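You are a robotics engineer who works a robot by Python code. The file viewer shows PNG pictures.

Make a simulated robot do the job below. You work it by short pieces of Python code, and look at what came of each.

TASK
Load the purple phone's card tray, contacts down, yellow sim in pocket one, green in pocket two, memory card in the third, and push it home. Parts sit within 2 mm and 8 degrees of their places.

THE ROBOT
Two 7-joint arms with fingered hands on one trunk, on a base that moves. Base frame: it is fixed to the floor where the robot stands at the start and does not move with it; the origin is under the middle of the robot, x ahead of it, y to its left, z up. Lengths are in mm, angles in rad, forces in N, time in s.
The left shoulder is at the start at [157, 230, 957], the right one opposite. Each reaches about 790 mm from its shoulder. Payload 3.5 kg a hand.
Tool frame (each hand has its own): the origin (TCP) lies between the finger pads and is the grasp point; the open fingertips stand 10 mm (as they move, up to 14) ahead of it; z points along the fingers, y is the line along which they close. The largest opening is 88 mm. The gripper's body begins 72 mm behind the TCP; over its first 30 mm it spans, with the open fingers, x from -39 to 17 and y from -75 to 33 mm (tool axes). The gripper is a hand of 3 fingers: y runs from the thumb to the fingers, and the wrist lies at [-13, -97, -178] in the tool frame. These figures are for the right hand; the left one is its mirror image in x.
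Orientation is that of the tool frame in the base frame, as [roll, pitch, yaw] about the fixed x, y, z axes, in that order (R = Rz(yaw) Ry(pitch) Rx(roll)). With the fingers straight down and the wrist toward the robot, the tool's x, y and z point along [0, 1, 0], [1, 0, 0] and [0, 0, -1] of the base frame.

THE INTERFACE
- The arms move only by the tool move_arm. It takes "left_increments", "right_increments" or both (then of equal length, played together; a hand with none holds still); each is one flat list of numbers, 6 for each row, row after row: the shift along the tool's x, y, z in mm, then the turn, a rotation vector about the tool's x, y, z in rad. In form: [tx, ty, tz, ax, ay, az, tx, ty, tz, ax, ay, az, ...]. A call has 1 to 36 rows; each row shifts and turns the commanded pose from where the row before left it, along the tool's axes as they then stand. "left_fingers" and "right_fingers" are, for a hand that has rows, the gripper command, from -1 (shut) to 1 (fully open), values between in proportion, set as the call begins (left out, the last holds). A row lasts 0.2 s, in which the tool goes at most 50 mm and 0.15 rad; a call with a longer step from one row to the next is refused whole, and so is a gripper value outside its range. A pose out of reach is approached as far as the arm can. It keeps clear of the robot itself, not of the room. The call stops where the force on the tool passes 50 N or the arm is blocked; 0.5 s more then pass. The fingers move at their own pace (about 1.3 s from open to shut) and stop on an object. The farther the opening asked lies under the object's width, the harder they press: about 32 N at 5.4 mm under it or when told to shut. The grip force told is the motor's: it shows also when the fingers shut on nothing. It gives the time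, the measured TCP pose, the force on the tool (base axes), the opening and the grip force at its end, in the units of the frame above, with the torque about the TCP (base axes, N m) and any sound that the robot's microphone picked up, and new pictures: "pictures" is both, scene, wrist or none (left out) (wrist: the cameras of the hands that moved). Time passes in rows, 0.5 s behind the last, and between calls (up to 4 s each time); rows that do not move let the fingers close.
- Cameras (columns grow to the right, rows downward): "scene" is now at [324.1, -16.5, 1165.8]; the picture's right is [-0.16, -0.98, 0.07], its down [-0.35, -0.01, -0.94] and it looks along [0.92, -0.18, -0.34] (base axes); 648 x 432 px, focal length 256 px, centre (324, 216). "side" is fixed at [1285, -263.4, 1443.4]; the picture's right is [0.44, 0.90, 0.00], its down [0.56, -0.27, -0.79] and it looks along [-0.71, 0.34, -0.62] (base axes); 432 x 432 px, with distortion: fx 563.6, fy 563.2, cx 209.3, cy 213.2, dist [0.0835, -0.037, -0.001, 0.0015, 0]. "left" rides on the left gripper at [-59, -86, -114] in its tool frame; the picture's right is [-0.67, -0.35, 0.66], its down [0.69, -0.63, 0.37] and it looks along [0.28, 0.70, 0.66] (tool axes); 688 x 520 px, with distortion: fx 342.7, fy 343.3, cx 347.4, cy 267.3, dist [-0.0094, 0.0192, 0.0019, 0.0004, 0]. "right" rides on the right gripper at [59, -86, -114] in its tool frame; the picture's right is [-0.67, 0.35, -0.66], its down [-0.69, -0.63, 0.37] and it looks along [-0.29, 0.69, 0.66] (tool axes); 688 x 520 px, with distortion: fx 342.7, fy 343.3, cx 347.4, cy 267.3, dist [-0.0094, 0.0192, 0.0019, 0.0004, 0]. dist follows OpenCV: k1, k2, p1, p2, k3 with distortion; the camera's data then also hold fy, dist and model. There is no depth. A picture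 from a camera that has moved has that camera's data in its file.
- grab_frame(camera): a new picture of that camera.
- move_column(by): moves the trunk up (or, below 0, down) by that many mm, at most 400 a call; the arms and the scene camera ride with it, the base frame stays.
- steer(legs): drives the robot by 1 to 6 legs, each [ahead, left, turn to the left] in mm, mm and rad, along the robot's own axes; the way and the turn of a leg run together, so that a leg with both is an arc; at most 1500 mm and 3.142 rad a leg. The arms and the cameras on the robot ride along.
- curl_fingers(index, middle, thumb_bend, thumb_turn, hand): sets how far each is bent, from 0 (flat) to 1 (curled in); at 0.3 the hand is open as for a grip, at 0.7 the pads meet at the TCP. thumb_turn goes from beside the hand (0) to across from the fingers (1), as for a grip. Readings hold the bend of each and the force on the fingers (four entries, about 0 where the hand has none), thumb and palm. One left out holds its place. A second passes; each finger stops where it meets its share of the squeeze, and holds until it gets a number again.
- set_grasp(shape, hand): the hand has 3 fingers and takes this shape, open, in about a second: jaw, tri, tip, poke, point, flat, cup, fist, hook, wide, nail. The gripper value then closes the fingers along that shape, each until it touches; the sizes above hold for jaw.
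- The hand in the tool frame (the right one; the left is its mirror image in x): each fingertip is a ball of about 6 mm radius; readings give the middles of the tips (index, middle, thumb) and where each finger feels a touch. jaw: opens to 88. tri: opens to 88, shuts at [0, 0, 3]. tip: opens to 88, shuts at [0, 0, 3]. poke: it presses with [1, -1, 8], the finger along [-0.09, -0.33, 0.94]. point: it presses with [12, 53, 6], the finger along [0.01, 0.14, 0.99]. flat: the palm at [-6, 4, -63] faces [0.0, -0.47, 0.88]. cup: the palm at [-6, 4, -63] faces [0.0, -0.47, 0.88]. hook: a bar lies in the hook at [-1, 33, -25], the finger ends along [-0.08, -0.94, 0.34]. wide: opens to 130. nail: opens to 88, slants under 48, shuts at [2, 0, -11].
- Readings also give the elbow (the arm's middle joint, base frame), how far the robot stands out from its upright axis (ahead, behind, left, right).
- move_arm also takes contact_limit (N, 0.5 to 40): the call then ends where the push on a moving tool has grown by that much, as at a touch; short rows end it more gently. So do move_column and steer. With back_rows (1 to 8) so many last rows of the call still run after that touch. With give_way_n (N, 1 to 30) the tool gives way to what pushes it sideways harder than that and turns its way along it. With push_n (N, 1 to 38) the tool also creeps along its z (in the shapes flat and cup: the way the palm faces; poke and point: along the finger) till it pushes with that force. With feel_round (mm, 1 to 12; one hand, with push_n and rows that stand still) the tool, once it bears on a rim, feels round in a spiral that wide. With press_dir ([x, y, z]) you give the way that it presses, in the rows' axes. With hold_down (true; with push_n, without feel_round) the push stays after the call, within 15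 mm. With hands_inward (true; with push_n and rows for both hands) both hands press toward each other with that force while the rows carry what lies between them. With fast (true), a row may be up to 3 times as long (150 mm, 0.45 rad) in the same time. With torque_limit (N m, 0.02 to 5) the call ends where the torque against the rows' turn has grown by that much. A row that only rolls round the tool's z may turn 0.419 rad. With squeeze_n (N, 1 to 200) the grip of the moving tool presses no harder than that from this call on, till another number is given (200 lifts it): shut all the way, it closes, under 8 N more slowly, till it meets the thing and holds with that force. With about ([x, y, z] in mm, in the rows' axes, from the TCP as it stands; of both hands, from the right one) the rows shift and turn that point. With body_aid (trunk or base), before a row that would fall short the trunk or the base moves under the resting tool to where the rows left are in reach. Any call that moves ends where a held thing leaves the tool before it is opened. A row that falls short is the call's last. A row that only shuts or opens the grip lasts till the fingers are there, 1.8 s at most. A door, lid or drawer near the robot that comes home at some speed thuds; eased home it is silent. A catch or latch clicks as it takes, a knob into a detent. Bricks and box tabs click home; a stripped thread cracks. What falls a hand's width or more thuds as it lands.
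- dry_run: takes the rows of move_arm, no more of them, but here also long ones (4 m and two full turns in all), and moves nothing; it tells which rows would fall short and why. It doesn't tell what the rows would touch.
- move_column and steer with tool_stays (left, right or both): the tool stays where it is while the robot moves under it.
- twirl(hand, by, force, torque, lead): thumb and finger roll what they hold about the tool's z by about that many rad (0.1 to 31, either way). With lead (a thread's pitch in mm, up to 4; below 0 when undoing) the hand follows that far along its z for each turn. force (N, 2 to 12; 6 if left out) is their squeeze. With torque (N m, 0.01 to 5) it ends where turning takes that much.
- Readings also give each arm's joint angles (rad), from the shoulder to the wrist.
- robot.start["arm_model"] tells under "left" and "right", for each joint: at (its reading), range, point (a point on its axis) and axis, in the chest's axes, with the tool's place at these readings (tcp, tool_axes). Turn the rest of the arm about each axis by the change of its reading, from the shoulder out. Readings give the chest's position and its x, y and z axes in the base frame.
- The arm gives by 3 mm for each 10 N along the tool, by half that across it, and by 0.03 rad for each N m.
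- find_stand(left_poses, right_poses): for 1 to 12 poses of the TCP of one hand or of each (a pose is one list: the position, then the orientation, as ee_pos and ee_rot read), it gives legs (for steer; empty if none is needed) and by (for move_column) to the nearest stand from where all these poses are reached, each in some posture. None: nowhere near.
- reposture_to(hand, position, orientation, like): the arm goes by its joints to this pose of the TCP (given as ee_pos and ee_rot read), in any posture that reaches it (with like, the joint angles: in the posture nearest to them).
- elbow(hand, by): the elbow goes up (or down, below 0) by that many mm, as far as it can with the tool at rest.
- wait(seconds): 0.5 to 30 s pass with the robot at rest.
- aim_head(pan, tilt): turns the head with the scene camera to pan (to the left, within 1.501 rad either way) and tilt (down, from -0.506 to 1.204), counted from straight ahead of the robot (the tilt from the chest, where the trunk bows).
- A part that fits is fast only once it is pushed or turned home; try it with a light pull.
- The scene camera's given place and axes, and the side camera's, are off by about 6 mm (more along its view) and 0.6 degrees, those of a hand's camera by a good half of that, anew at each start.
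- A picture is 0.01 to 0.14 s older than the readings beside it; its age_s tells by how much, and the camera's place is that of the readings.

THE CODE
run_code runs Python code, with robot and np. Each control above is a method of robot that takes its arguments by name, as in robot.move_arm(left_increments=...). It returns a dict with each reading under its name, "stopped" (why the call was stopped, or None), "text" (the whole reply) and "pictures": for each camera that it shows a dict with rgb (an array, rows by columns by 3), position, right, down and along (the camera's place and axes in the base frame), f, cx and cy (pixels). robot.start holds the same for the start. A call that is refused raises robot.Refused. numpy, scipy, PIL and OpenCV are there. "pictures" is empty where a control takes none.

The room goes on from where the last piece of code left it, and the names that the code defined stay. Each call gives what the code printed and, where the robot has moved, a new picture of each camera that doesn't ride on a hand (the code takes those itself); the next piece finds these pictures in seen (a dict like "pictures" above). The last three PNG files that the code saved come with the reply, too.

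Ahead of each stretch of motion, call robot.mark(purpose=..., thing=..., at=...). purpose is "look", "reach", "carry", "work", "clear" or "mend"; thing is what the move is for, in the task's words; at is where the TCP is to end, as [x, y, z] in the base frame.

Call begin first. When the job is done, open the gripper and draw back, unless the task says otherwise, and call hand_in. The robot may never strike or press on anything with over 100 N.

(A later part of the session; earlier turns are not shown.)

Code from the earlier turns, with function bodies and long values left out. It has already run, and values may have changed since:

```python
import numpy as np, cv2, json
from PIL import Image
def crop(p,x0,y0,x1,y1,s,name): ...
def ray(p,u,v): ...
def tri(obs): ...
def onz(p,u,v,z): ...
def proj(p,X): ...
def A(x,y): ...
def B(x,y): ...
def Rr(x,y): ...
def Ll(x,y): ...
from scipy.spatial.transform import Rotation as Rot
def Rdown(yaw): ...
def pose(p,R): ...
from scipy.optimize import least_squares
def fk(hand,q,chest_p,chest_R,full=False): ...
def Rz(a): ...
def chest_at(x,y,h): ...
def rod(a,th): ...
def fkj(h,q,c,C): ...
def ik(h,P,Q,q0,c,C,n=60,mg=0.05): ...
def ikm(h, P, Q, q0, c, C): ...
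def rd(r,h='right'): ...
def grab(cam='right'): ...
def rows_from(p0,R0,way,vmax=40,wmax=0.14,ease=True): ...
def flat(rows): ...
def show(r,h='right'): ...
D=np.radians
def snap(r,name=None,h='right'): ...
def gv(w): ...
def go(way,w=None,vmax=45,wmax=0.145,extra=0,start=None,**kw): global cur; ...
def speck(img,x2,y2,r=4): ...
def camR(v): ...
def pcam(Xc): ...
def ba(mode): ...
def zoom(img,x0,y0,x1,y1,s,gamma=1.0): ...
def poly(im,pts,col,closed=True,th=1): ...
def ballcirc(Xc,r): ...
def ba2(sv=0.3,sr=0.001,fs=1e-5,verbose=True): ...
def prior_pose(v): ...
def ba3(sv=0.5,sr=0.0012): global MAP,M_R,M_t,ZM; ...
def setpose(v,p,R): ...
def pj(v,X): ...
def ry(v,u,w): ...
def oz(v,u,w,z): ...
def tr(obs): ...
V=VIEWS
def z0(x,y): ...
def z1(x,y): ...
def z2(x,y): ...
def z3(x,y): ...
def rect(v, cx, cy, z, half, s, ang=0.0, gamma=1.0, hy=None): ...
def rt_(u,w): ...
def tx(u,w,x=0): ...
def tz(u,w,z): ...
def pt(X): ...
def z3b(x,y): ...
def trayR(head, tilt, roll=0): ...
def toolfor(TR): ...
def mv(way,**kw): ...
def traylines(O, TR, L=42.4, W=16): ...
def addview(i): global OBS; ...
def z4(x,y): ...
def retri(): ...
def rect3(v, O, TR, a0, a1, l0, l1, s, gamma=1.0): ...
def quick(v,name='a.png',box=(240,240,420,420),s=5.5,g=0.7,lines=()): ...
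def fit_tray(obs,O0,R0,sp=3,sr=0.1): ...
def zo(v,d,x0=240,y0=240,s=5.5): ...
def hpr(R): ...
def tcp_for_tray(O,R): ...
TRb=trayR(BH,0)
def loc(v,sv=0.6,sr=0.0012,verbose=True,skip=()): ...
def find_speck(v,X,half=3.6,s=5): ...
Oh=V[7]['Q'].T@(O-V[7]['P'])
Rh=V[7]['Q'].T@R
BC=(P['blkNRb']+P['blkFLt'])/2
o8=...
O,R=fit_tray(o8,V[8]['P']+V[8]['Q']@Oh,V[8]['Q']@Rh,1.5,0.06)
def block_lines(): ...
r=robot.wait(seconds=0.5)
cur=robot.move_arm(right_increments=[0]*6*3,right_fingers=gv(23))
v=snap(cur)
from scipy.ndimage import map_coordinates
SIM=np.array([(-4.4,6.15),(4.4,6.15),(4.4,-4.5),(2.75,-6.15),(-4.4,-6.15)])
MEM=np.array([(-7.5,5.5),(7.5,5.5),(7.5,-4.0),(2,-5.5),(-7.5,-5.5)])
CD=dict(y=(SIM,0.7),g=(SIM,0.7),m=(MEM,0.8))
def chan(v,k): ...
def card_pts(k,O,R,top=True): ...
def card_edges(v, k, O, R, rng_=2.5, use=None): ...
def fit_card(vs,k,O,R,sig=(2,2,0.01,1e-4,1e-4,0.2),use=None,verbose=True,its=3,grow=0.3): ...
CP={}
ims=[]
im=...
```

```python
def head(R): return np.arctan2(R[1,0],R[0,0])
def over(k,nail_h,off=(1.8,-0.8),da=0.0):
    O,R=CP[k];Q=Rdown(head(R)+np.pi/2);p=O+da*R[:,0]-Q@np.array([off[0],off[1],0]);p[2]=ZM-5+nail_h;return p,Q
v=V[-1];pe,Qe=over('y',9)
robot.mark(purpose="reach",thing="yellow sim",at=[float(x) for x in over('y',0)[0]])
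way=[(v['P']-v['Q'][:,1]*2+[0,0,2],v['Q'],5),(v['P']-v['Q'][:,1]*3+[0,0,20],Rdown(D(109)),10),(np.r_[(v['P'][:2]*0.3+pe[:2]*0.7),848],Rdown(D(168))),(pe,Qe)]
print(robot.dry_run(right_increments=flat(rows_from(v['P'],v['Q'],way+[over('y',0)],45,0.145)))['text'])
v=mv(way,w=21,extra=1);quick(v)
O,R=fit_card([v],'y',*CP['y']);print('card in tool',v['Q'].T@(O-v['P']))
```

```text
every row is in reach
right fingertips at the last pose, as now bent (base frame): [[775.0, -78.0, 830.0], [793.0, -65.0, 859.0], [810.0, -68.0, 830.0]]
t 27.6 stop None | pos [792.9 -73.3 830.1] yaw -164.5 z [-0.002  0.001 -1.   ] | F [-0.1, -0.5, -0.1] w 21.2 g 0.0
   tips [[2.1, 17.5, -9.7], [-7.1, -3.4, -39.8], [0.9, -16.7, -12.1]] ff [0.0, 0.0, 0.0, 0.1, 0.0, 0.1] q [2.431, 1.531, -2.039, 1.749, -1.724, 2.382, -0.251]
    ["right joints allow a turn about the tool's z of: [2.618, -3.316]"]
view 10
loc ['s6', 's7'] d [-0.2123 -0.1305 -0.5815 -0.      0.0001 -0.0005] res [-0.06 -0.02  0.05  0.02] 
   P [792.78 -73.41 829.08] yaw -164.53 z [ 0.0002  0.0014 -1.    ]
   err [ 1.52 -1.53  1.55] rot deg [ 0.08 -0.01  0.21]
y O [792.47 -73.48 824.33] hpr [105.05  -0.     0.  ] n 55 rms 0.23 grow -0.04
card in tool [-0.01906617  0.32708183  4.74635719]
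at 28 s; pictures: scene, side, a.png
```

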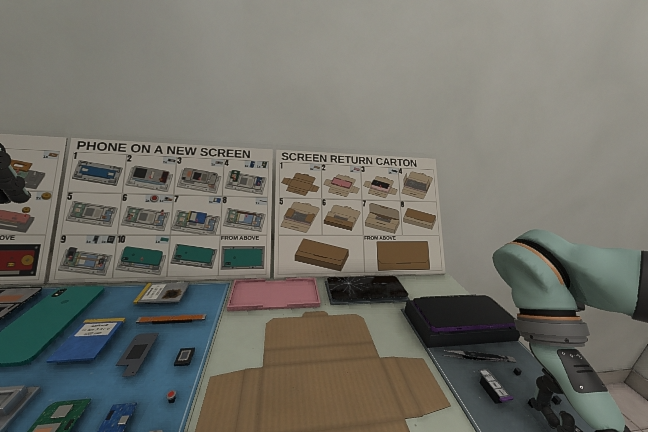

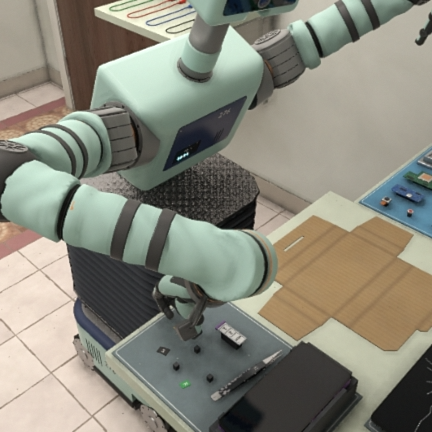

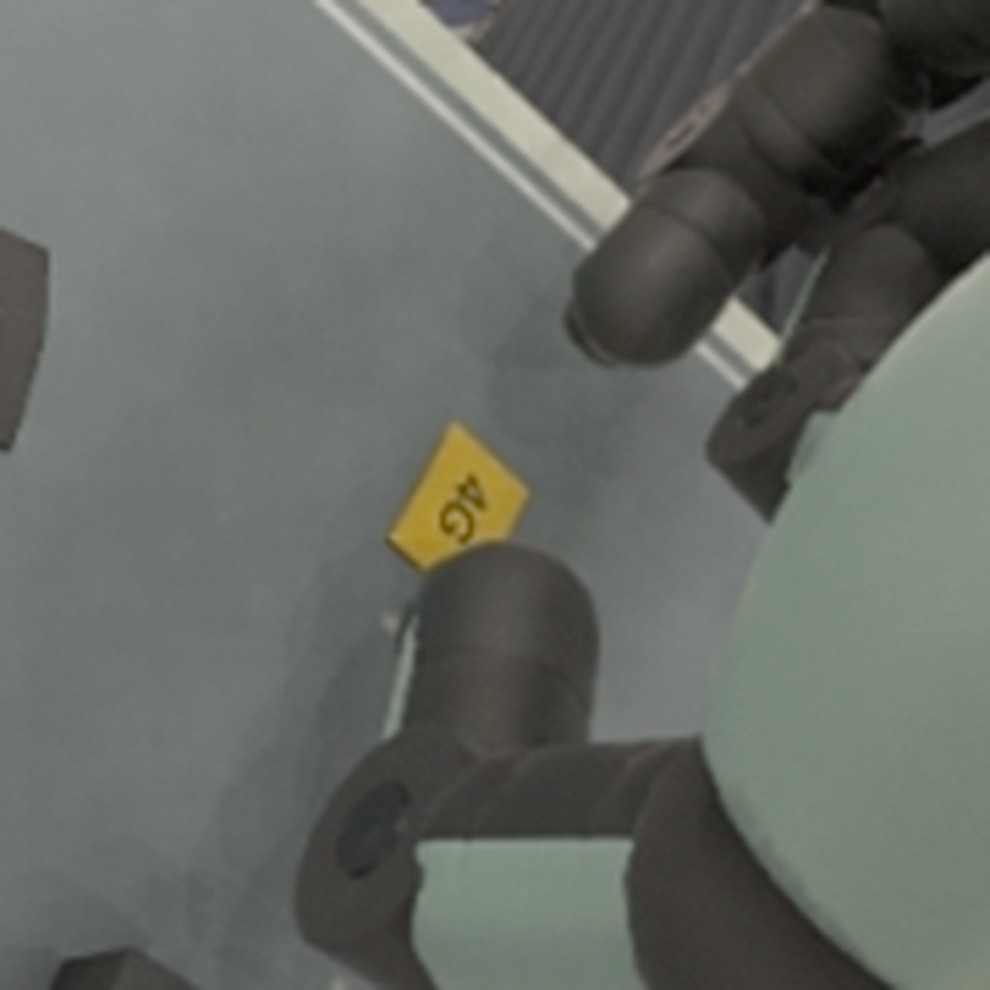

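```python
OFF=(1.5,-0.6)
v=mv([over('y',3,OFF)],vmax=4)
print('card in tool',v['Q'].T@(CP['y'][0]-v['P']))
cur=robot.move_arm(right_increments=[0]*6*5,push_n=3);show(cur)
v=snap(cur);loc(v);quick(v)
O,R=fit_card([v],'y',*CP['y']);print('card in tool',v['Q'].T@(O-v['P']))
```

```text
t 28.3 stop None | pos [792.7 -70.7 820.5] yaw -164.8 z [-0.002  0.002 -1.   ] | F [0.3, -0.2, 0.2] w 21.2 g 0.0
   tips [[2.1, 17.5, -9.7], [-7.1, -3.4, -39.8], [0.9, -16.7, -12.1]] ff [0.0, 0.0, 0.0, 0.0, 0.1, 0.0] q [2.375, 1.511, -2.025, 1.747, -1.691, 2.318, -0.209]
    ["right joints allow a turn about the tool's z of: [2.618, -3.316]"]
view 11
loc ['s6', 's7'] d [ 0.334   0.034   0.17    0.0001 -0.0001  0.0004] res [ 0.03  0.01 -0.04 -0.  ] 
   P [792.65 -70.4  819.68] yaw -164.74 z [-0.0016  0.0019 -1.    ]
   err [ 1.12  1.72 -1.84] rot deg [0.11 0.09 0.01]
card in tool [ 2.85264937  0.93379031 -4.65546709]
t 29.5 stop None | pos [790.8 -71.  817.6] yaw -164.8 z [-0.002  0.002 -1.   ] | F [-0.7, -1.6, 3.0] w 21.5 g 0.0
   tips [[2.5, 17.1, -10.5], [-7.1, -3.4, -39.8], [0.9, -16.7, -12.1]] ff [3.0, 0.0, 0.1, 0.1, 0.1, 0.0] q [2.368, 1.513, -2.021, 1.752, -1.688, 2.309, -0.202]
    ["right joints allow a turn about the tool's z of: [2.618, -3.316]"]
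view 12
loc ['s6', 's7'] d [ 0.5416 -0.5506  0.1544 -0.     -0.      0.0002] res [ 0.01  0.01 -0.02 -0.01] 
   P [791.02 -70.87 818.04] yaw -164.74 z [-0.0022  0.0015 -1.    ]
y O [792.46 -73.52 824.33] hpr [105.38   0.     0.  ] n 68 rms 0.2 grow -0.02
card in tool [ 2.92440255 -0.68129765 -6.30022898]
at 30 s; pictures: scene, side, a.png
```

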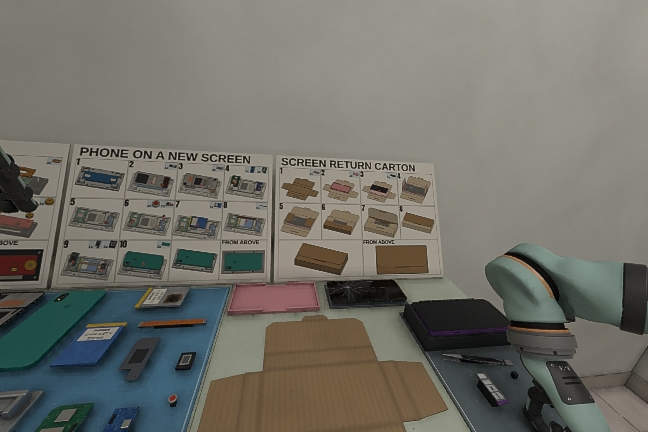

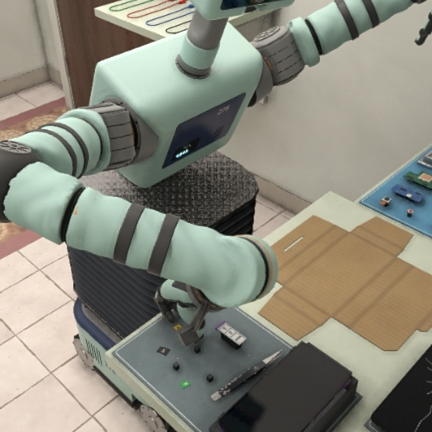

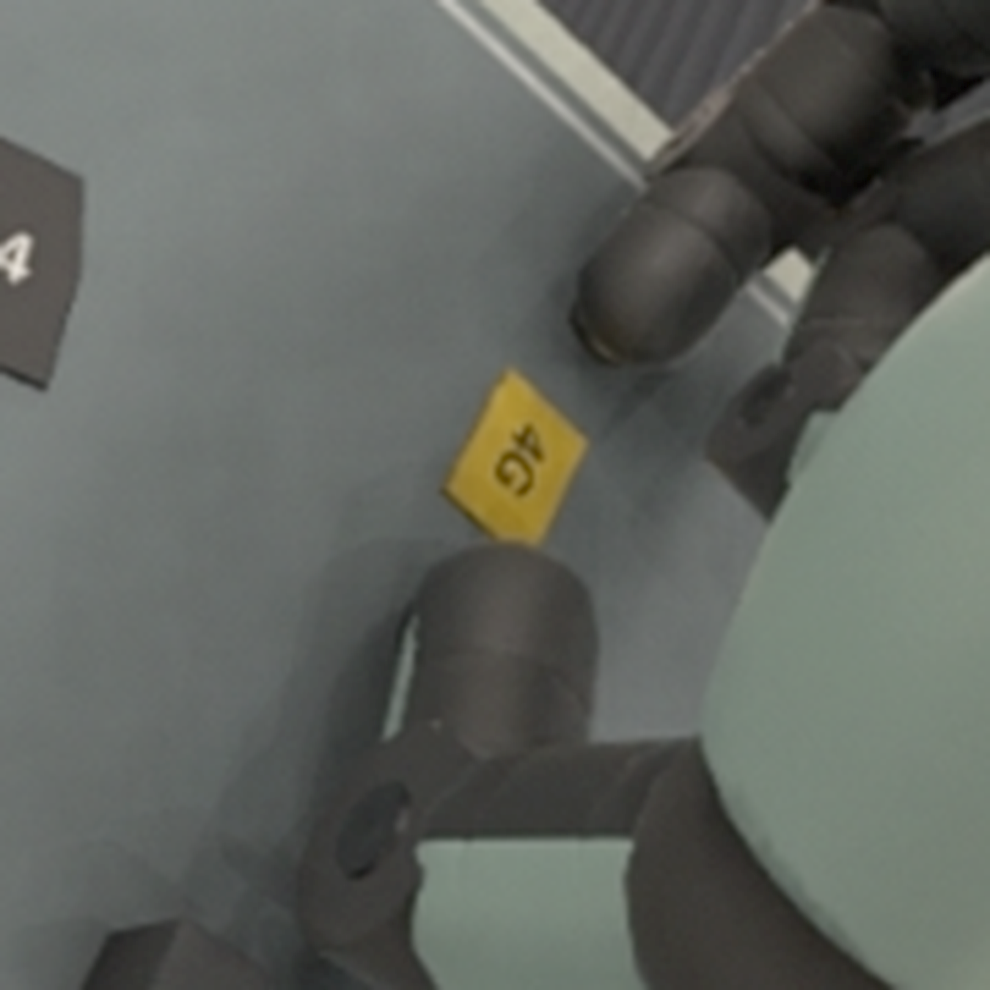

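```python
v=V[12]
im,T=zoom(v['rgb'],305,275,385,365,11,0.6);Image.fromarray(im).save('a.png')
print(cur['text'])
for xy in [(570,318),(585,345),(612,363)]:
    X=oz(v,240+(xy[0]+.5)/5.5-.5,240+(xy[1]+.5)/5.5-.5,ZM+0.2);print((v['Q'].T@(X-v['P'])).round(2))
for xy in [(413,600),(398,640),(396,660)]:
    X=oz(v,240+(xy[0]+.5)/5.5-.5,240+(xy[1]+.5)/5.5-.5,ZM+0.5);print('th',(v['Q'].T@(X-v['P'])).round(2))
for xy in [(645,297),(508,636)]:
    print([tx(240+(xy[0]+.5)/5.5-.5,240+(xy[1]+.5)/5.5-.5,x) for x in(0.5,1,1.5,2,2.5)])
```

```text
t: 29.5
left_ee_pos: [667.7, 460.0, 1083.6]
left_ee_rot: [-3.139, -0.001, 1.904]
left_wrist_force: [0.1, 0.3, -0.8]
left_mean force: [0.19, -0.38, 0.16]
left_wrist_torque: [-0.02, -0.02, 0.0]
left_width: 87.9
left_grip_force: 0.1
left_shape: jaw
left_bend: [0.3, 0.3, 0.3, 0.97]
left_finger forces: [0.0, 0.1, 0.1, 0.0, 0.0, 0.0]
left_fingertips: [[-4.5, 48.6, 1.8], [9.2, 50.3, 3.2], [0.2, -49.9, 1.1]]
left_joint angles: [2.436, 1.381, -1.054, 1.829, 2.478, -2.272, 1.838]
left_elbow: [403.1, 617.8, 1107.3]
right_ee_pos: [790.8, -71.0, 817.6]
right_ee_rot: [3.14, 0.003, -1.305]
right_wrist_force: [-0.7, -1.6, 3.0]
right_mean force: [-0.15, -0.2, 1.09]
right_wrist_torque: [0.0, 0.01, 0.06]
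right_width: 21.5
right_grip_force: 0.0
right_shape: nail
right_bend: [0.71, 0.93, 0.5, 1.0]
right_finger forces: [3.0, 0.0, 0.1, 0.1, 0.1, 0.0]
right_fingertips: [[2.5, 17.1, -10.5], [-7.1, -3.4, -39.8], [0.9, -16.7, -12.1]]
right_touch: [[4.6, 13.1, -4.2], -, -]
right_joint angles: [2.368, 1.513, -2.021, 1.752, -1.688, 2.309, -0.202]
right_elbow: [687.2, -237.6, 1064.7]
right joints allow a turn about the tool's z of: [2.618, -3.316]
trunk travel left (down, up): [-50.0, 404.0]
robot x, y, heading: [233.3, 98.5, 0.333]
stands out: [623.0, 247.0, 503.0, 543.0]
chest position: [330.0, 132.8, 949.1]
chest axes: [[0.86, 0.2961, -0.4157], [-0.3255, 0.9455, 0.0001], [0.3931, 0.1352, 0.9095]]
head pan, tilt: [-0.176, -0.077]
[ 4.39 13.99 -5.67]
[ 2.09 13.05 -5.67]
[-0.85 13.72 -5.66]
th [  5.34 -15.44  -6.02]
th [  4.95 -18.57  -6.03]
th [  4.39 -19.83  -6.03]
[array([ 0.5 , 19.01, -8.38]), array([ 1.  , 18.09, -9.32]), array([  1.5 ,  17.17, -10.25]), array([  2.  ,  16.26, -11.19]), array([  2.5 ,  15.34, -12.13])]
[array([  0.5 , -16.25, -11.79]), array([  1.  , -16.85, -12.7 ]), array([  1.5 , -17.44, -13.6 ]), array([  2.  , -18.04, -14.51]), array([  2.5 , -18.64, -15.42])]
at 30 s; pictures: a.png
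```

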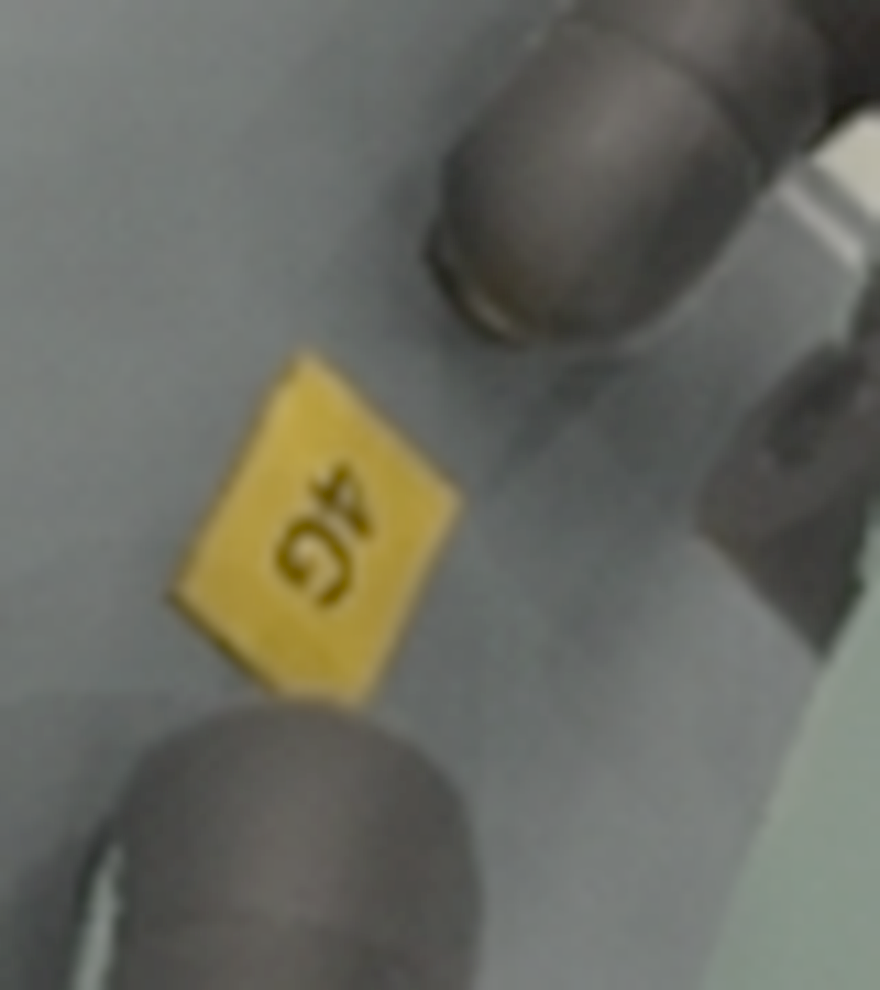

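```python
def show2(r): show(r);print('   touch',r.get('right_touch'),'meanF',r.get('right_mean force'),'bend',r['right_bend'])
cur=robot.move_arm(right_increments=[0.6,0,0,-0.012,0,0]*2+[0]*6*4,push_n=3,right_fingers=gv(13),squeeze_n=5,about=[2,0,-5]);show2(cur)
v=snap(cur);loc(v)
im,T=zoom(v['rgb'],305,275,385,365,11,0.6);Image.fromarray(im).save('a.png')
O,R=fit_card([v],'y',*CP['y']);print('card in tool',v['Q'].T@(O-v['P']))
```

```text
t 30.8 stop stopped in row 4 (right hand): the held thing left the tool; the commanded pose is now the measured one | pos [792.8 -70.1 817.6] yaw -164.7 z [-0.021 -0.002 -1.   ] | F [0.4, -0.4, -0.8] w 12.5 g 4.7
   tips [[2.9, 11.5, -12.2], [-7.1, -3.7, -46.9], [2.3, -10.5, -12.7]] ff [0.0, 0.0, 0.0, 0.1, 0.1, 0.0] q [2.365, 1.503, -2.028, 1.735, -1.688, 2.325, -0.223]
    ["right joints allow a turn about the tool's z of: [2.618, -3.316]", 'stopped in row 4 (right hand): the held thing left the tool; the commanded pose is now the measured one']
   touch None meanF [0.02, -0.41, -0.62] bend [0.74, 0.99, 0.5, 1.0]
view 13
loc ['s6', 's7'] d [-0.4148 -0.1216 -0.0228  0.0001 -0.      0.0001] res [ 0.01 -0.02 -0.01  0.01] 
   P [792.45 -70.69 817.31] yaw -164.74 z [-0.0202 -0.0012 -0.9998]
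y O [792.95 -73.51 824.33] hpr [105.73  -0.     0.  ] n 26 rms 0.1 grow -0.36
card in tool [ 2.8159047   0.39417758 -7.02554602]
at 31 s; pictures: scene, side, a.png
```

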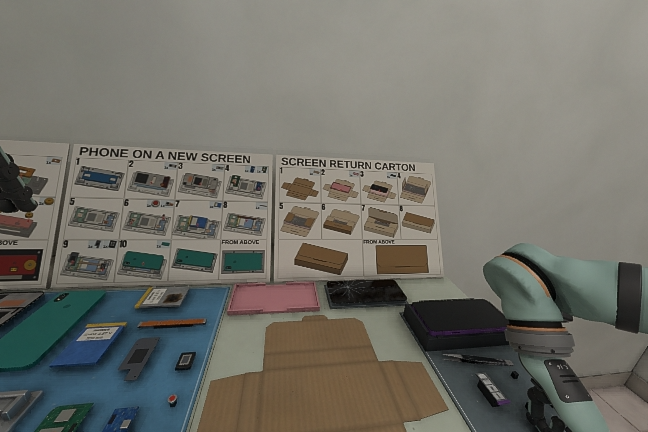

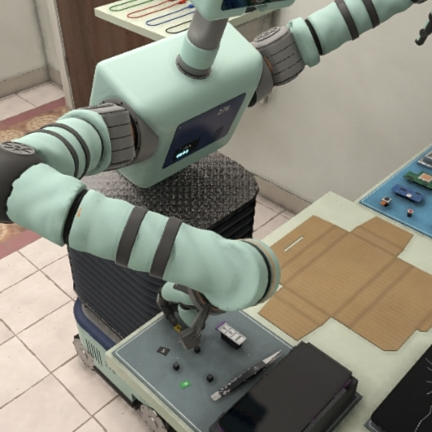

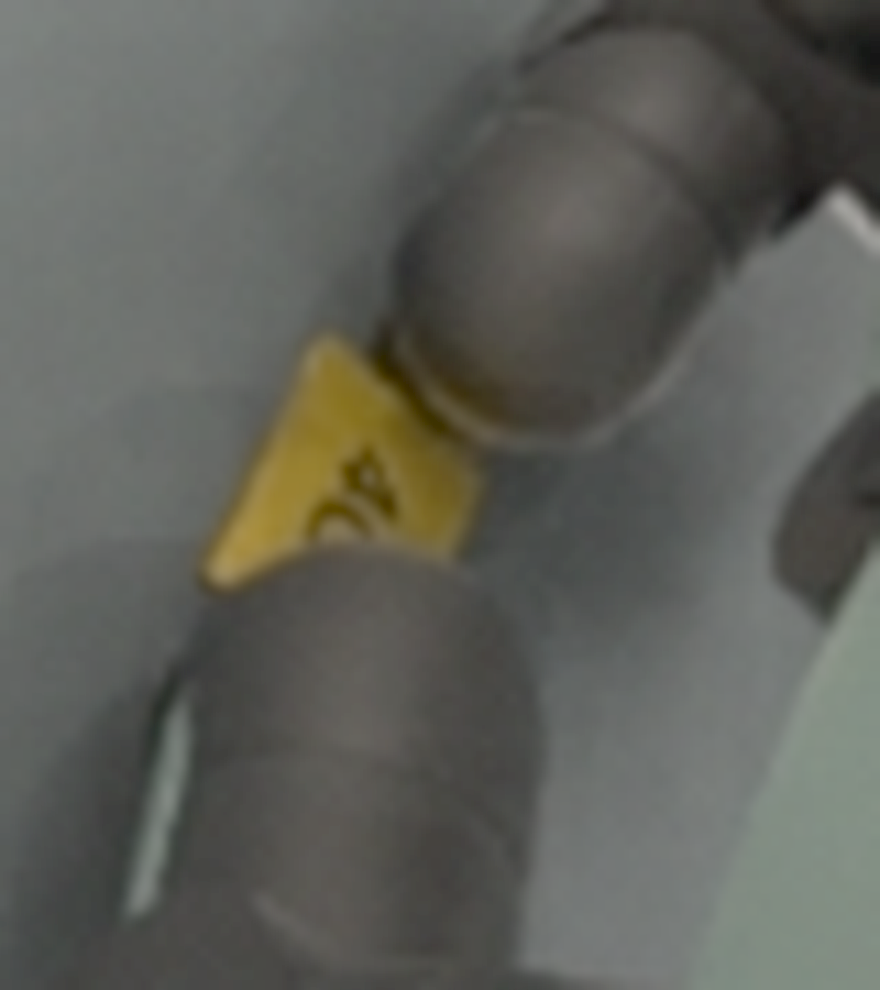

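```python
cur=robot.move_arm(right_increments=[0]*6*5,push_n=3);show2(cur)
v=snap(cur);loc(v)
im,T=zoom(v['rgb'],305,275,385,365,11,0.6);Image.fromarray(im).save('a.png')
O,R=fit_card([v],'y',*CP['y']);print('card in tool',v['Q'].T@(O-v['P']))
```

```text
t 32.1 stop None | pos [792.3 -71.4 817.8] yaw -164.7 z [-0.021 -0.003 -1.   ] | F [0.0, -0.7, 4.0] w 13.2 g 0.1
   tips [[2.3, 11.5, -10.4], [-6.8, -3.1, -40.0], [2.2, -13.3, -11.2]] ff [3.0, 0.1, 0.0, 0.0, 1.6, 0.1] q [2.367, 1.504, -2.028, 1.737, -1.689, 2.328, -0.223]
    ["right joints allow a turn about the tool's z of: [2.618, -3.316]"]
   touch [[4.5, 9.0, -3.9], None, [-0.1, -11.2, -5.5]] meanF [0.11, -0.74, 3.39] bend [0.73, 0.93, 0.5, 1.0]
view 14
loc ['s6', 's7'] d [-0.1459  0.382   0.4308 -0.0002 -0.     -0.0002] res [-0.01  0.02  0.02 -0.02] 
   P [791.31 -71.01 818.19] yaw -164.69 z [-0.019  -0.0026 -0.9998]
y O [793.32 -73.33 824.33] hpr [105.61  -0.     0.  ] n 51 rms 0.15 grow 0.03
card in tool [ 2.75095382 -1.21263948 -6.17378958]
at 32 s; pictures: scene, side, a.png
```

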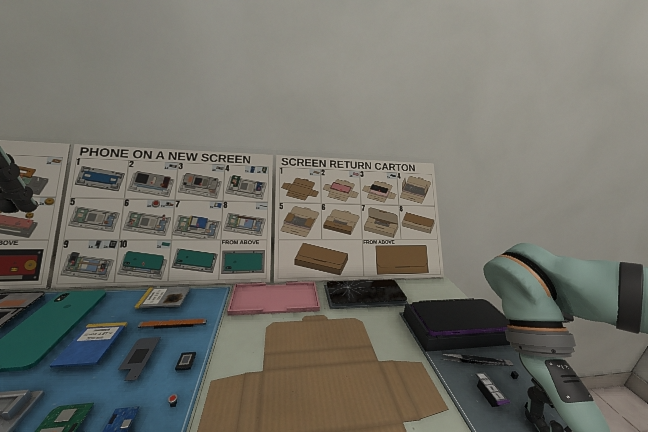

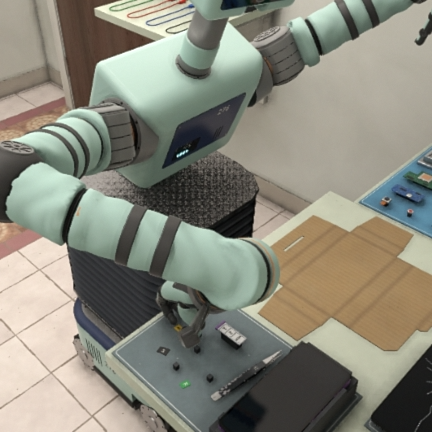

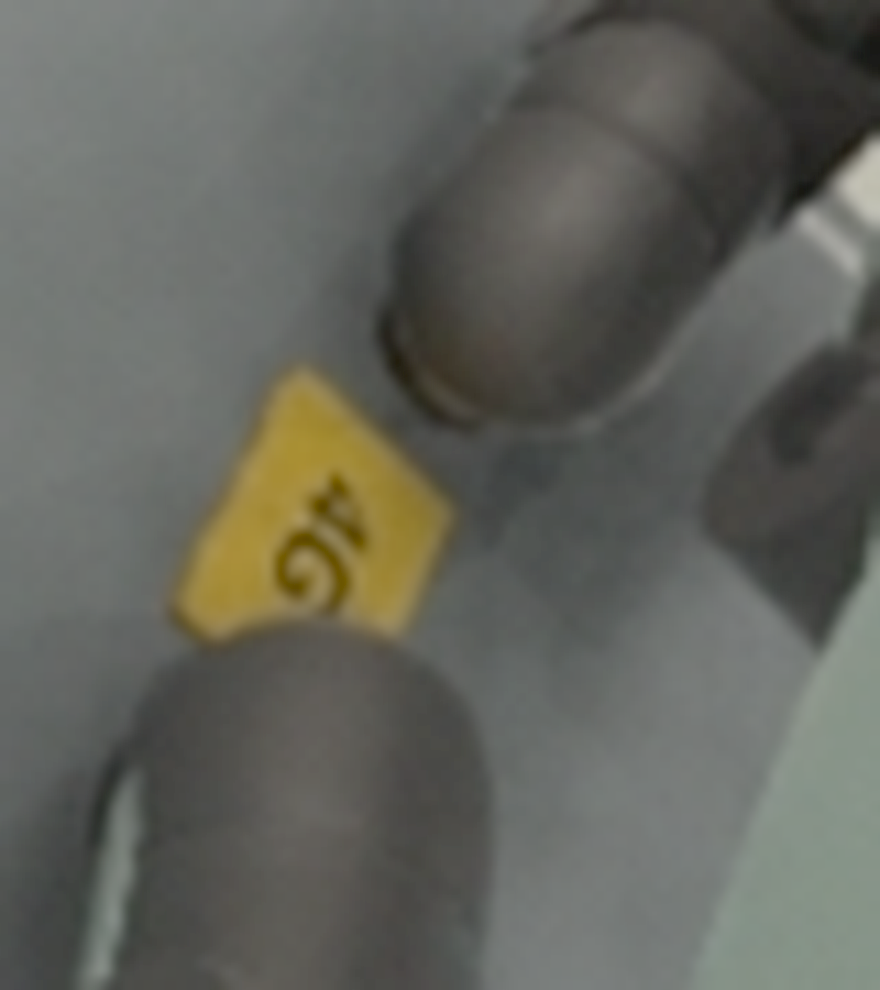

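```python
cur=robot.move_arm(right_increments=[0]*6*5,push_n=3,right_fingers=-1,squeeze_n=5);show2(cur)
v=snap(cur);loc(v)
def close_(v,name='a.png'):
    im,T=zoom(v['rgb'],305,275,385,365,11,0.6);Image.fromarray(im).save(name)
close_(v)
```

```text
t 33.6 stop None | pos [791.4 -71.4 819. ] yaw -164.7 z [-0.018 -0.003 -1.   ] | F [0.3, 0.1, 0.9] w 0.0 g 5.2
   tips [[2.8, 2.0, -11.1], [-7.2, -2.9, -41.9], [2.7, -6.0, -12.0]] ff [0.1, 0.0, 0.1, 0.0, 0.0, 0.0] q [2.367, 1.506, -2.028, 1.737, -1.691, 2.328, -0.225]
    ["right joints allow a turn about the tool's z of: [2.618, -3.316]"]
   touch None meanF [-0.31, 0.1, 2.81] bend [0.76, 0.95, 0.54, 1.0]
view 15
loc ['s4', 's6', 's7'] d [ 0.3791 -0.7161 -0.2618  0.0006  0.0001  0.0011] res [ 0.06 -0.06 -0.01  0.02 -0.05  0.03] 
   P [791.8  -71.75 817.84] yaw -164.7 z [-0.0184 -0.0029 -0.9998]
at 34 s; pictures: scene, side, a.png
```

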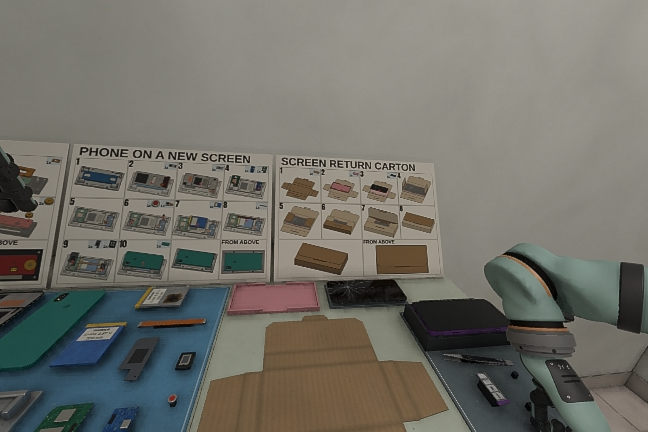

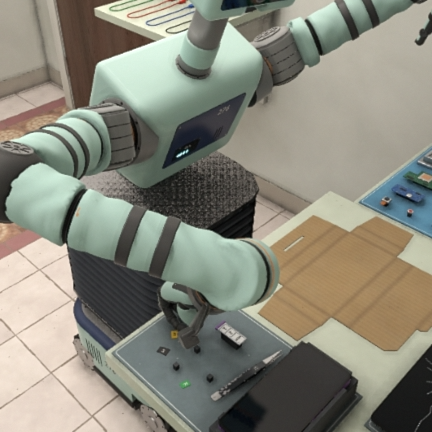

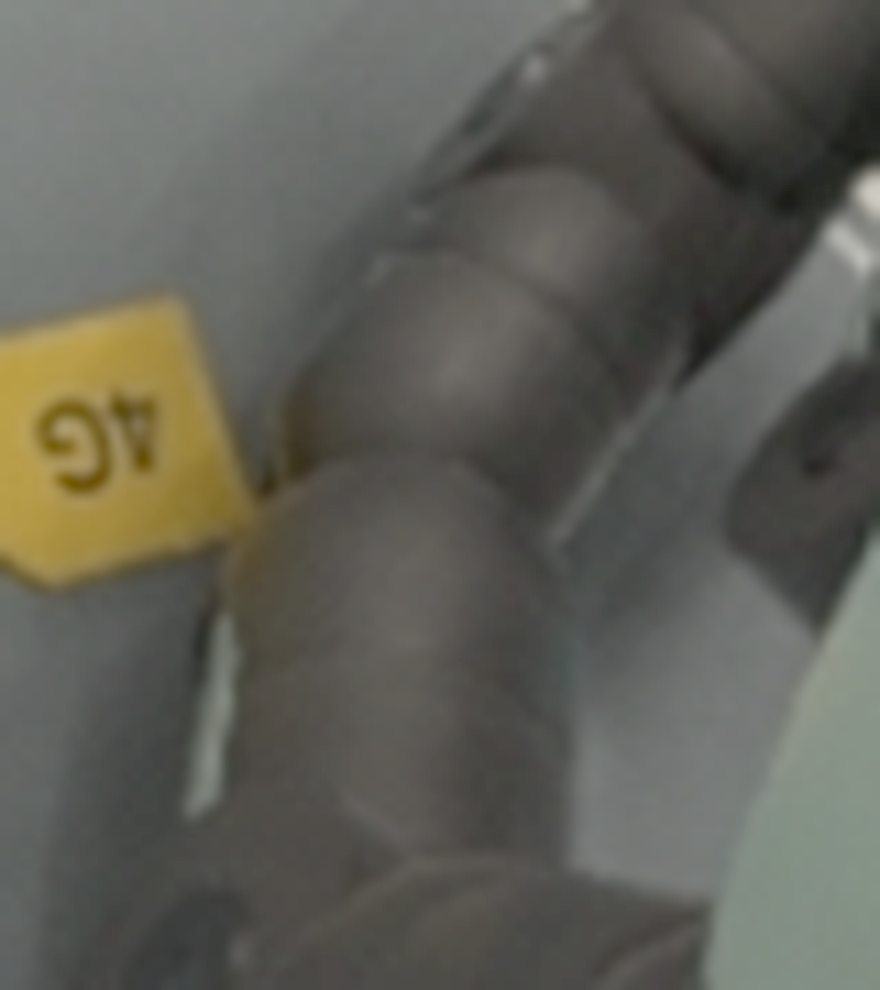

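```python
v=V[-1]
X=oz(v,305+(85+.5)/11-.5,275+(440+.5)/11-.5,ZM+0.7);print(X)
im,T=rect(v,X[0],X[1],ZM+0.7,16,20);Image.fromarray(im).save('a.png')
best=None
for h in range(20,70,8):
    O,R=fit_card([v],'y',X,Rz(D(h)),sig=(2,2,0.01,1e-4,1e-4,0.3),its=5)
Image.fromarray(v['rgb']).resize((1376,1040),Image.BICUBIC).save('r.png')
```

```text
[800.15436137 -83.40449759 824.22585112]
y O [800.32 -81.45 824.23] hpr [15.22 -0.    0.  ] n 15 rms 0.58 grow 1.2
y O [799.87 -83.14 824.23] hpr [69.18  0.   -0.  ] n 63 rms 0.1 grow 0.04
y O [799.87 -83.14 824.23] hpr [69.19  0.   -0.  ] n 63 rms 0.1 grow 0.04
y O [799.87 -83.14 824.23] hpr [69.19  0.   -0.  ] n 63 rms 0.1 grow 0.04
y O [799.87 -83.14 824.23] hpr [69.19  0.   -0.  ] n 63 rms 0.1 grow 0.04
y O [799.87 -83.14 824.23] hpr [69.19  0.   -0.  ] n 63 rms 0.1 grow 0.04
y O [799.86 -83.14 824.23] hpr [69.19  0.   -0.  ] n 63 rms 0.1 grow 0.04
at 34 s; pictures: a.png, r.png
```

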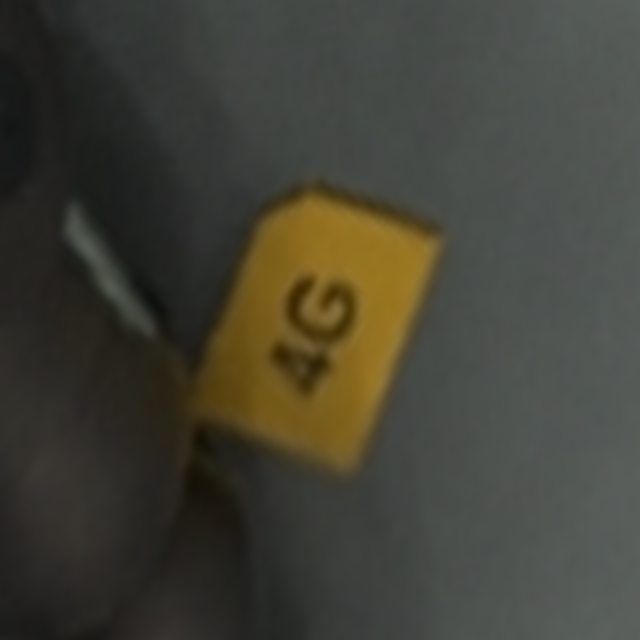

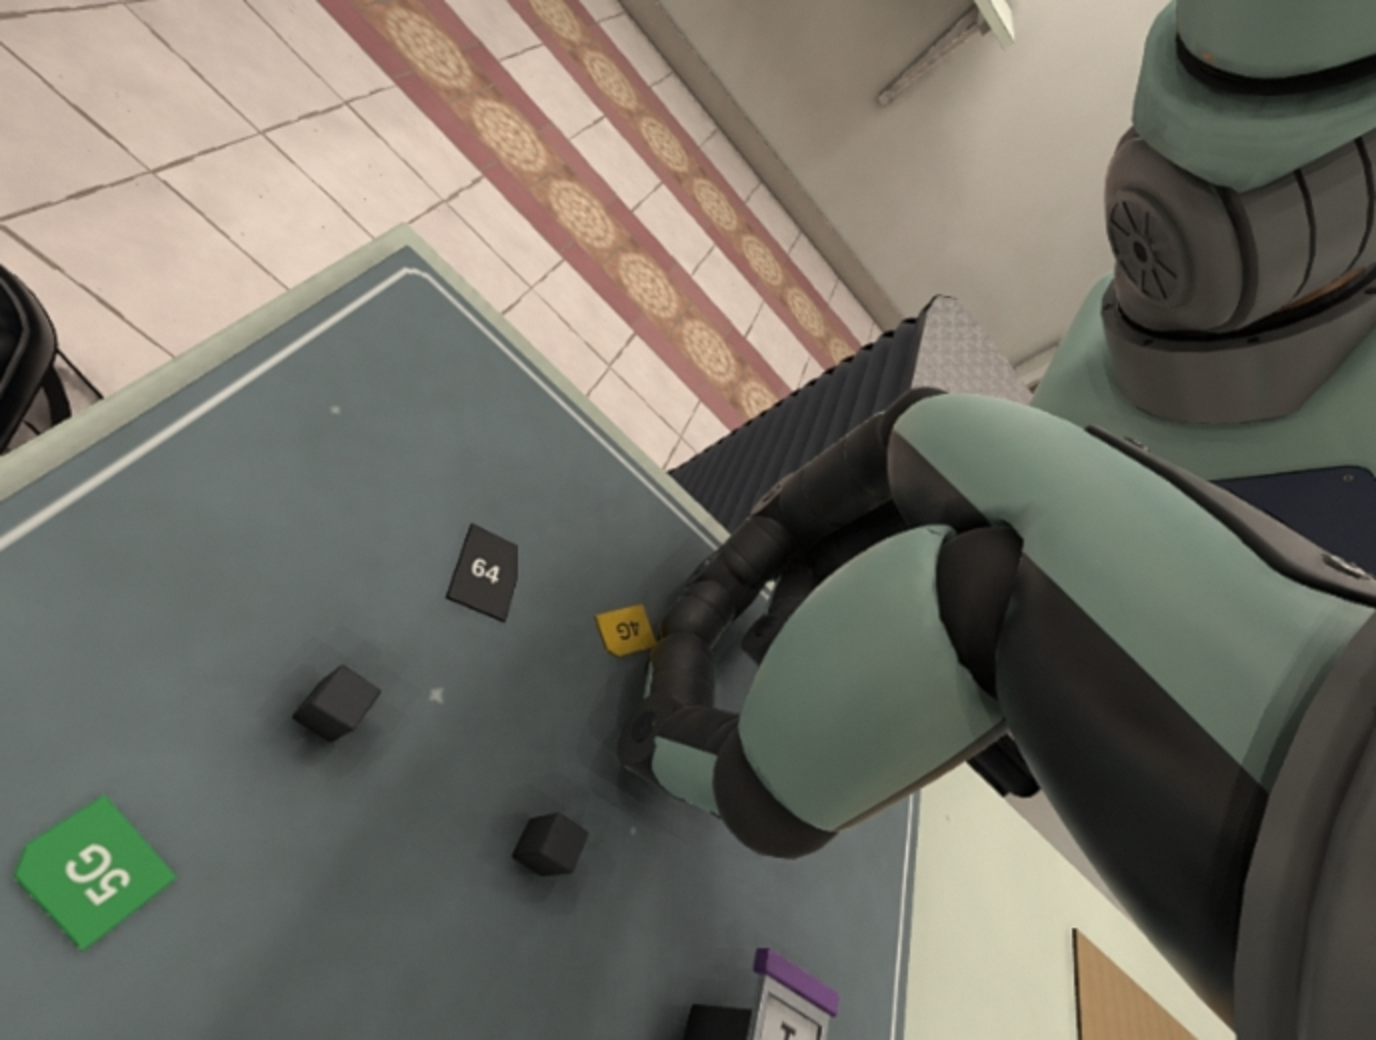

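```python
CP['y']=(np.array([799.87,-83.14,ZM+0.75]),Rz(D(69.19)))
def over2(k,nail_h,dyaw,off,tilt=-0.02):
    O,R=CP[k];Q=Rdown(head(R)+D(dyaw))@Rot.from_rotvec([tilt,0,0]).as_matrix()
    return np.r_[O[:2],ZM+nail_h]-Q@np.array([off[0],off[1],-5.0]),Q
v=V[-1];OFF=(3.0,-1.2)
robot.mark(purpose="mend",thing="yellow sim",at=[float(x) for x in over2('y',0,180,OFF)[0]])
go([(v['P']+[0,0,6],v['Q'])],start=(v['P'],v['Q']),vmax=6)
go([over2('y',4,180,OFF)],start=(v['P']+[0,0,6],v['Q']),w=12,extra=3)
v=snap(cur);loc(v);close_(v)
O,R=fit_card([v],'y',*CP['y']);print('card in tool',v['Q'].T@(O-v['P']),'err',v['P']-over2('y',4,180,OFF)[0])
```

```text
t 34.4 stop None | pos [792.9 -70.2 823.8] yaw -164.7 z [-0.018 -0.003 -1.   ] | F [0.2, 0.6, 0.1] w 0.0 g 5.1
   tips [[2.8, 2.0, -11.1], [-7.7, -2.5, -47.2], [2.7, -6.0, -12.0]] ff [0.0, 0.0, 0.0, 0.0, 0.1, 0.0] q [2.379, 1.503, -2.032, 1.728, -1.698, 2.349, -0.239]
    ["right joints allow a turn about the tool's z of: [2.618, -3.316]"]
t 36.4 stop None | pos [797.5 -82.6 823. ] yaw -110.6 z [-0.006 -0.014 -1.   ] | F [0.4, -0.3, -0.9] w 10.6 g 0.0
   tips [[2.1, 12.4, -9.6], [-7.4, -3.2, -39.8], [2.6, -13.4, -11.7]] ff [0.0, 0.1, 0.1, 0.0, 0.0, 0.0] q [2.608, 1.44, -2.239, 1.984, -2.105, 2.353, -0.944]
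    ["right joints allow a turn about the tool's z of: [3.491, -2.443]"]
view 16
loc ['s3', 's4', 's6', 's7'] d [-0.4886 -0.0422  0.0222  0.0001  0.0003 -0.0006] res [ 0.04 -0.   -0.04 -0.03 -0.03 -0.    0.06  0.06] 
   P [797.32 -82.78 823.  ] yaw -110.64 z [-0.0081 -0.0145 -0.9999]
y O [800.05 -83.34 824.28] hpr [70.25  0.   -0.  ] n 39 rms 0.07 grow -0.07
card in tool [ 2.74366687 -0.41578936 -1.29037003] err [0.71801074 0.50669799 0.44838022]
at 36 s; pictures: scene, side, a.png
```

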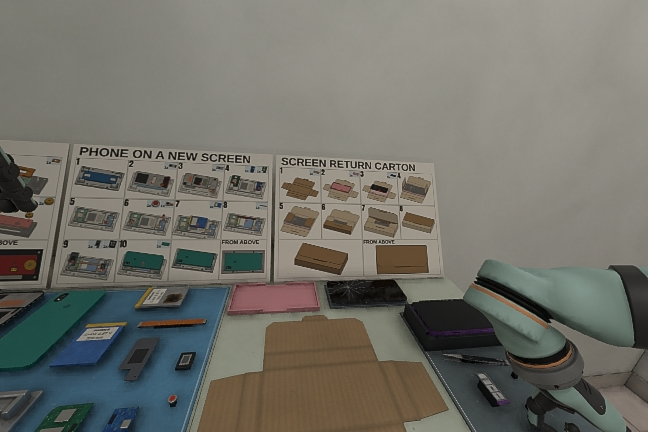

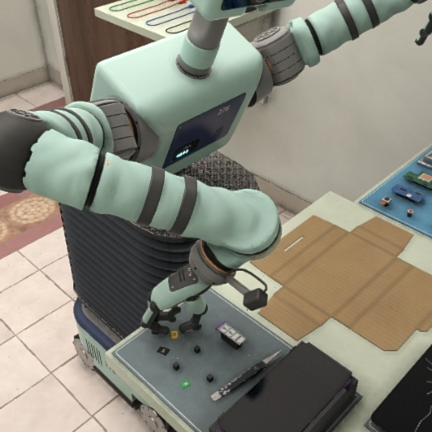

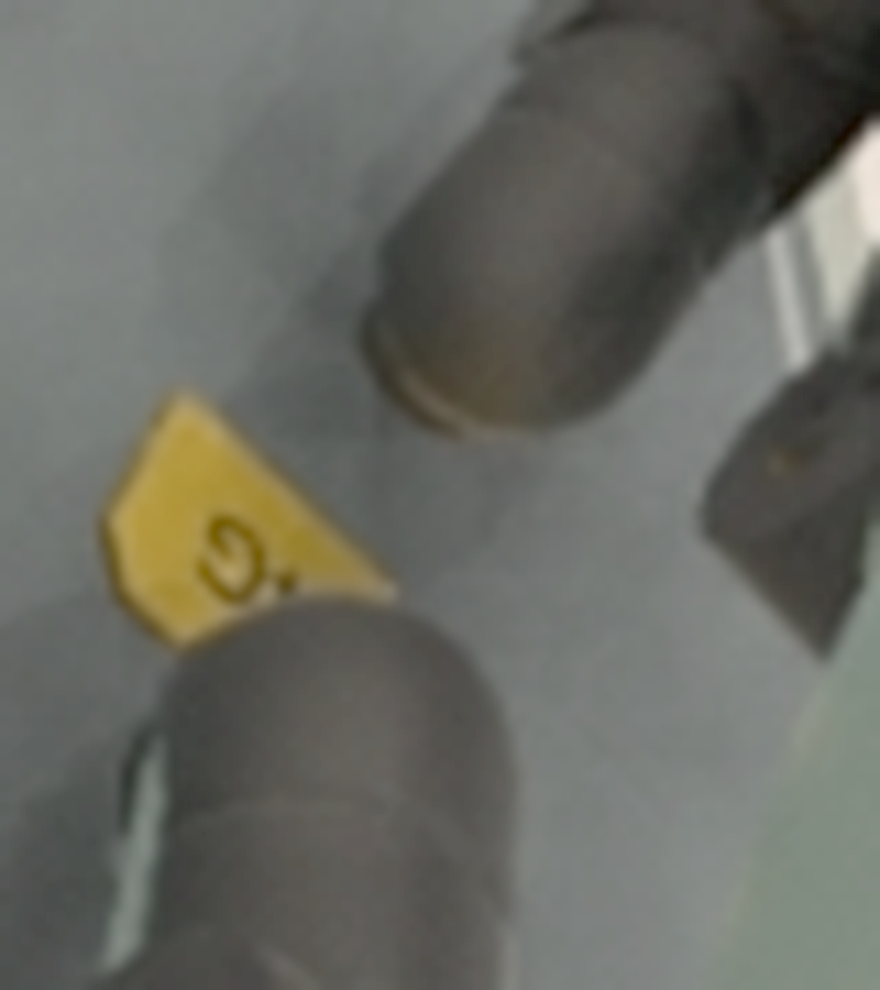

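```python
CP['y']=(O,R)
cur=robot.move_arm(right_increments=[0,0.3,1.5,0,0,-0.008]*2+[0]*6*5,push_n=3);show2(cur)
v=snap(cur);loc(v);close_(v)
O,R=fit_card([v],'y',*CP['y']);print('card in tool',v['Q'].T@(O-v['P']))
```

```text
t 38.0 stop None | pos [796.1 -83.  817.9] yaw -110.1 z [-0.009 -0.016 -1.   ] | F [1.2, 0.6, 3.1] w 12.1 g 0.2
   tips [[1.2, 11.6, -10.3], [-7.4, -3.2, -39.8], [2.6, -13.4, -11.7]] ff [2.5, 0.0, 0.0, 0.0, 0.2, 0.1] q [2.592, 1.443, -2.234, 1.991, -2.107, 2.337, -0.932]
    ["right joints allow a turn about the tool's z of: [3.491, -2.443]"]
   touch [[5.2, 7.8, -4.9], None, None] meanF [0.75, -0.25, 2.55] bend [0.73, 0.93, 0.5, 1.0]
view 17
loc ['s3', 's4', 's6', 's7'] d [ 0.1577 -0.7068  0.0338  0.     -0.     -0.0006] res [-0.01  0.03  0.02 -0.05 -0.04 -0.    0.03  0.02] 
   P [796.51 -83.68 817.84] yaw -110.16 z [-0.0097 -0.016  -0.9998]
y O [800.07 -83.32 824.28] hpr [69.6  0.   0. ] n 43 rms 0.1 grow -0.08
card in tool [ 3.19376093 -1.45243954 -6.47550143]
at 38 s; pictures: scene, side, a.png
```

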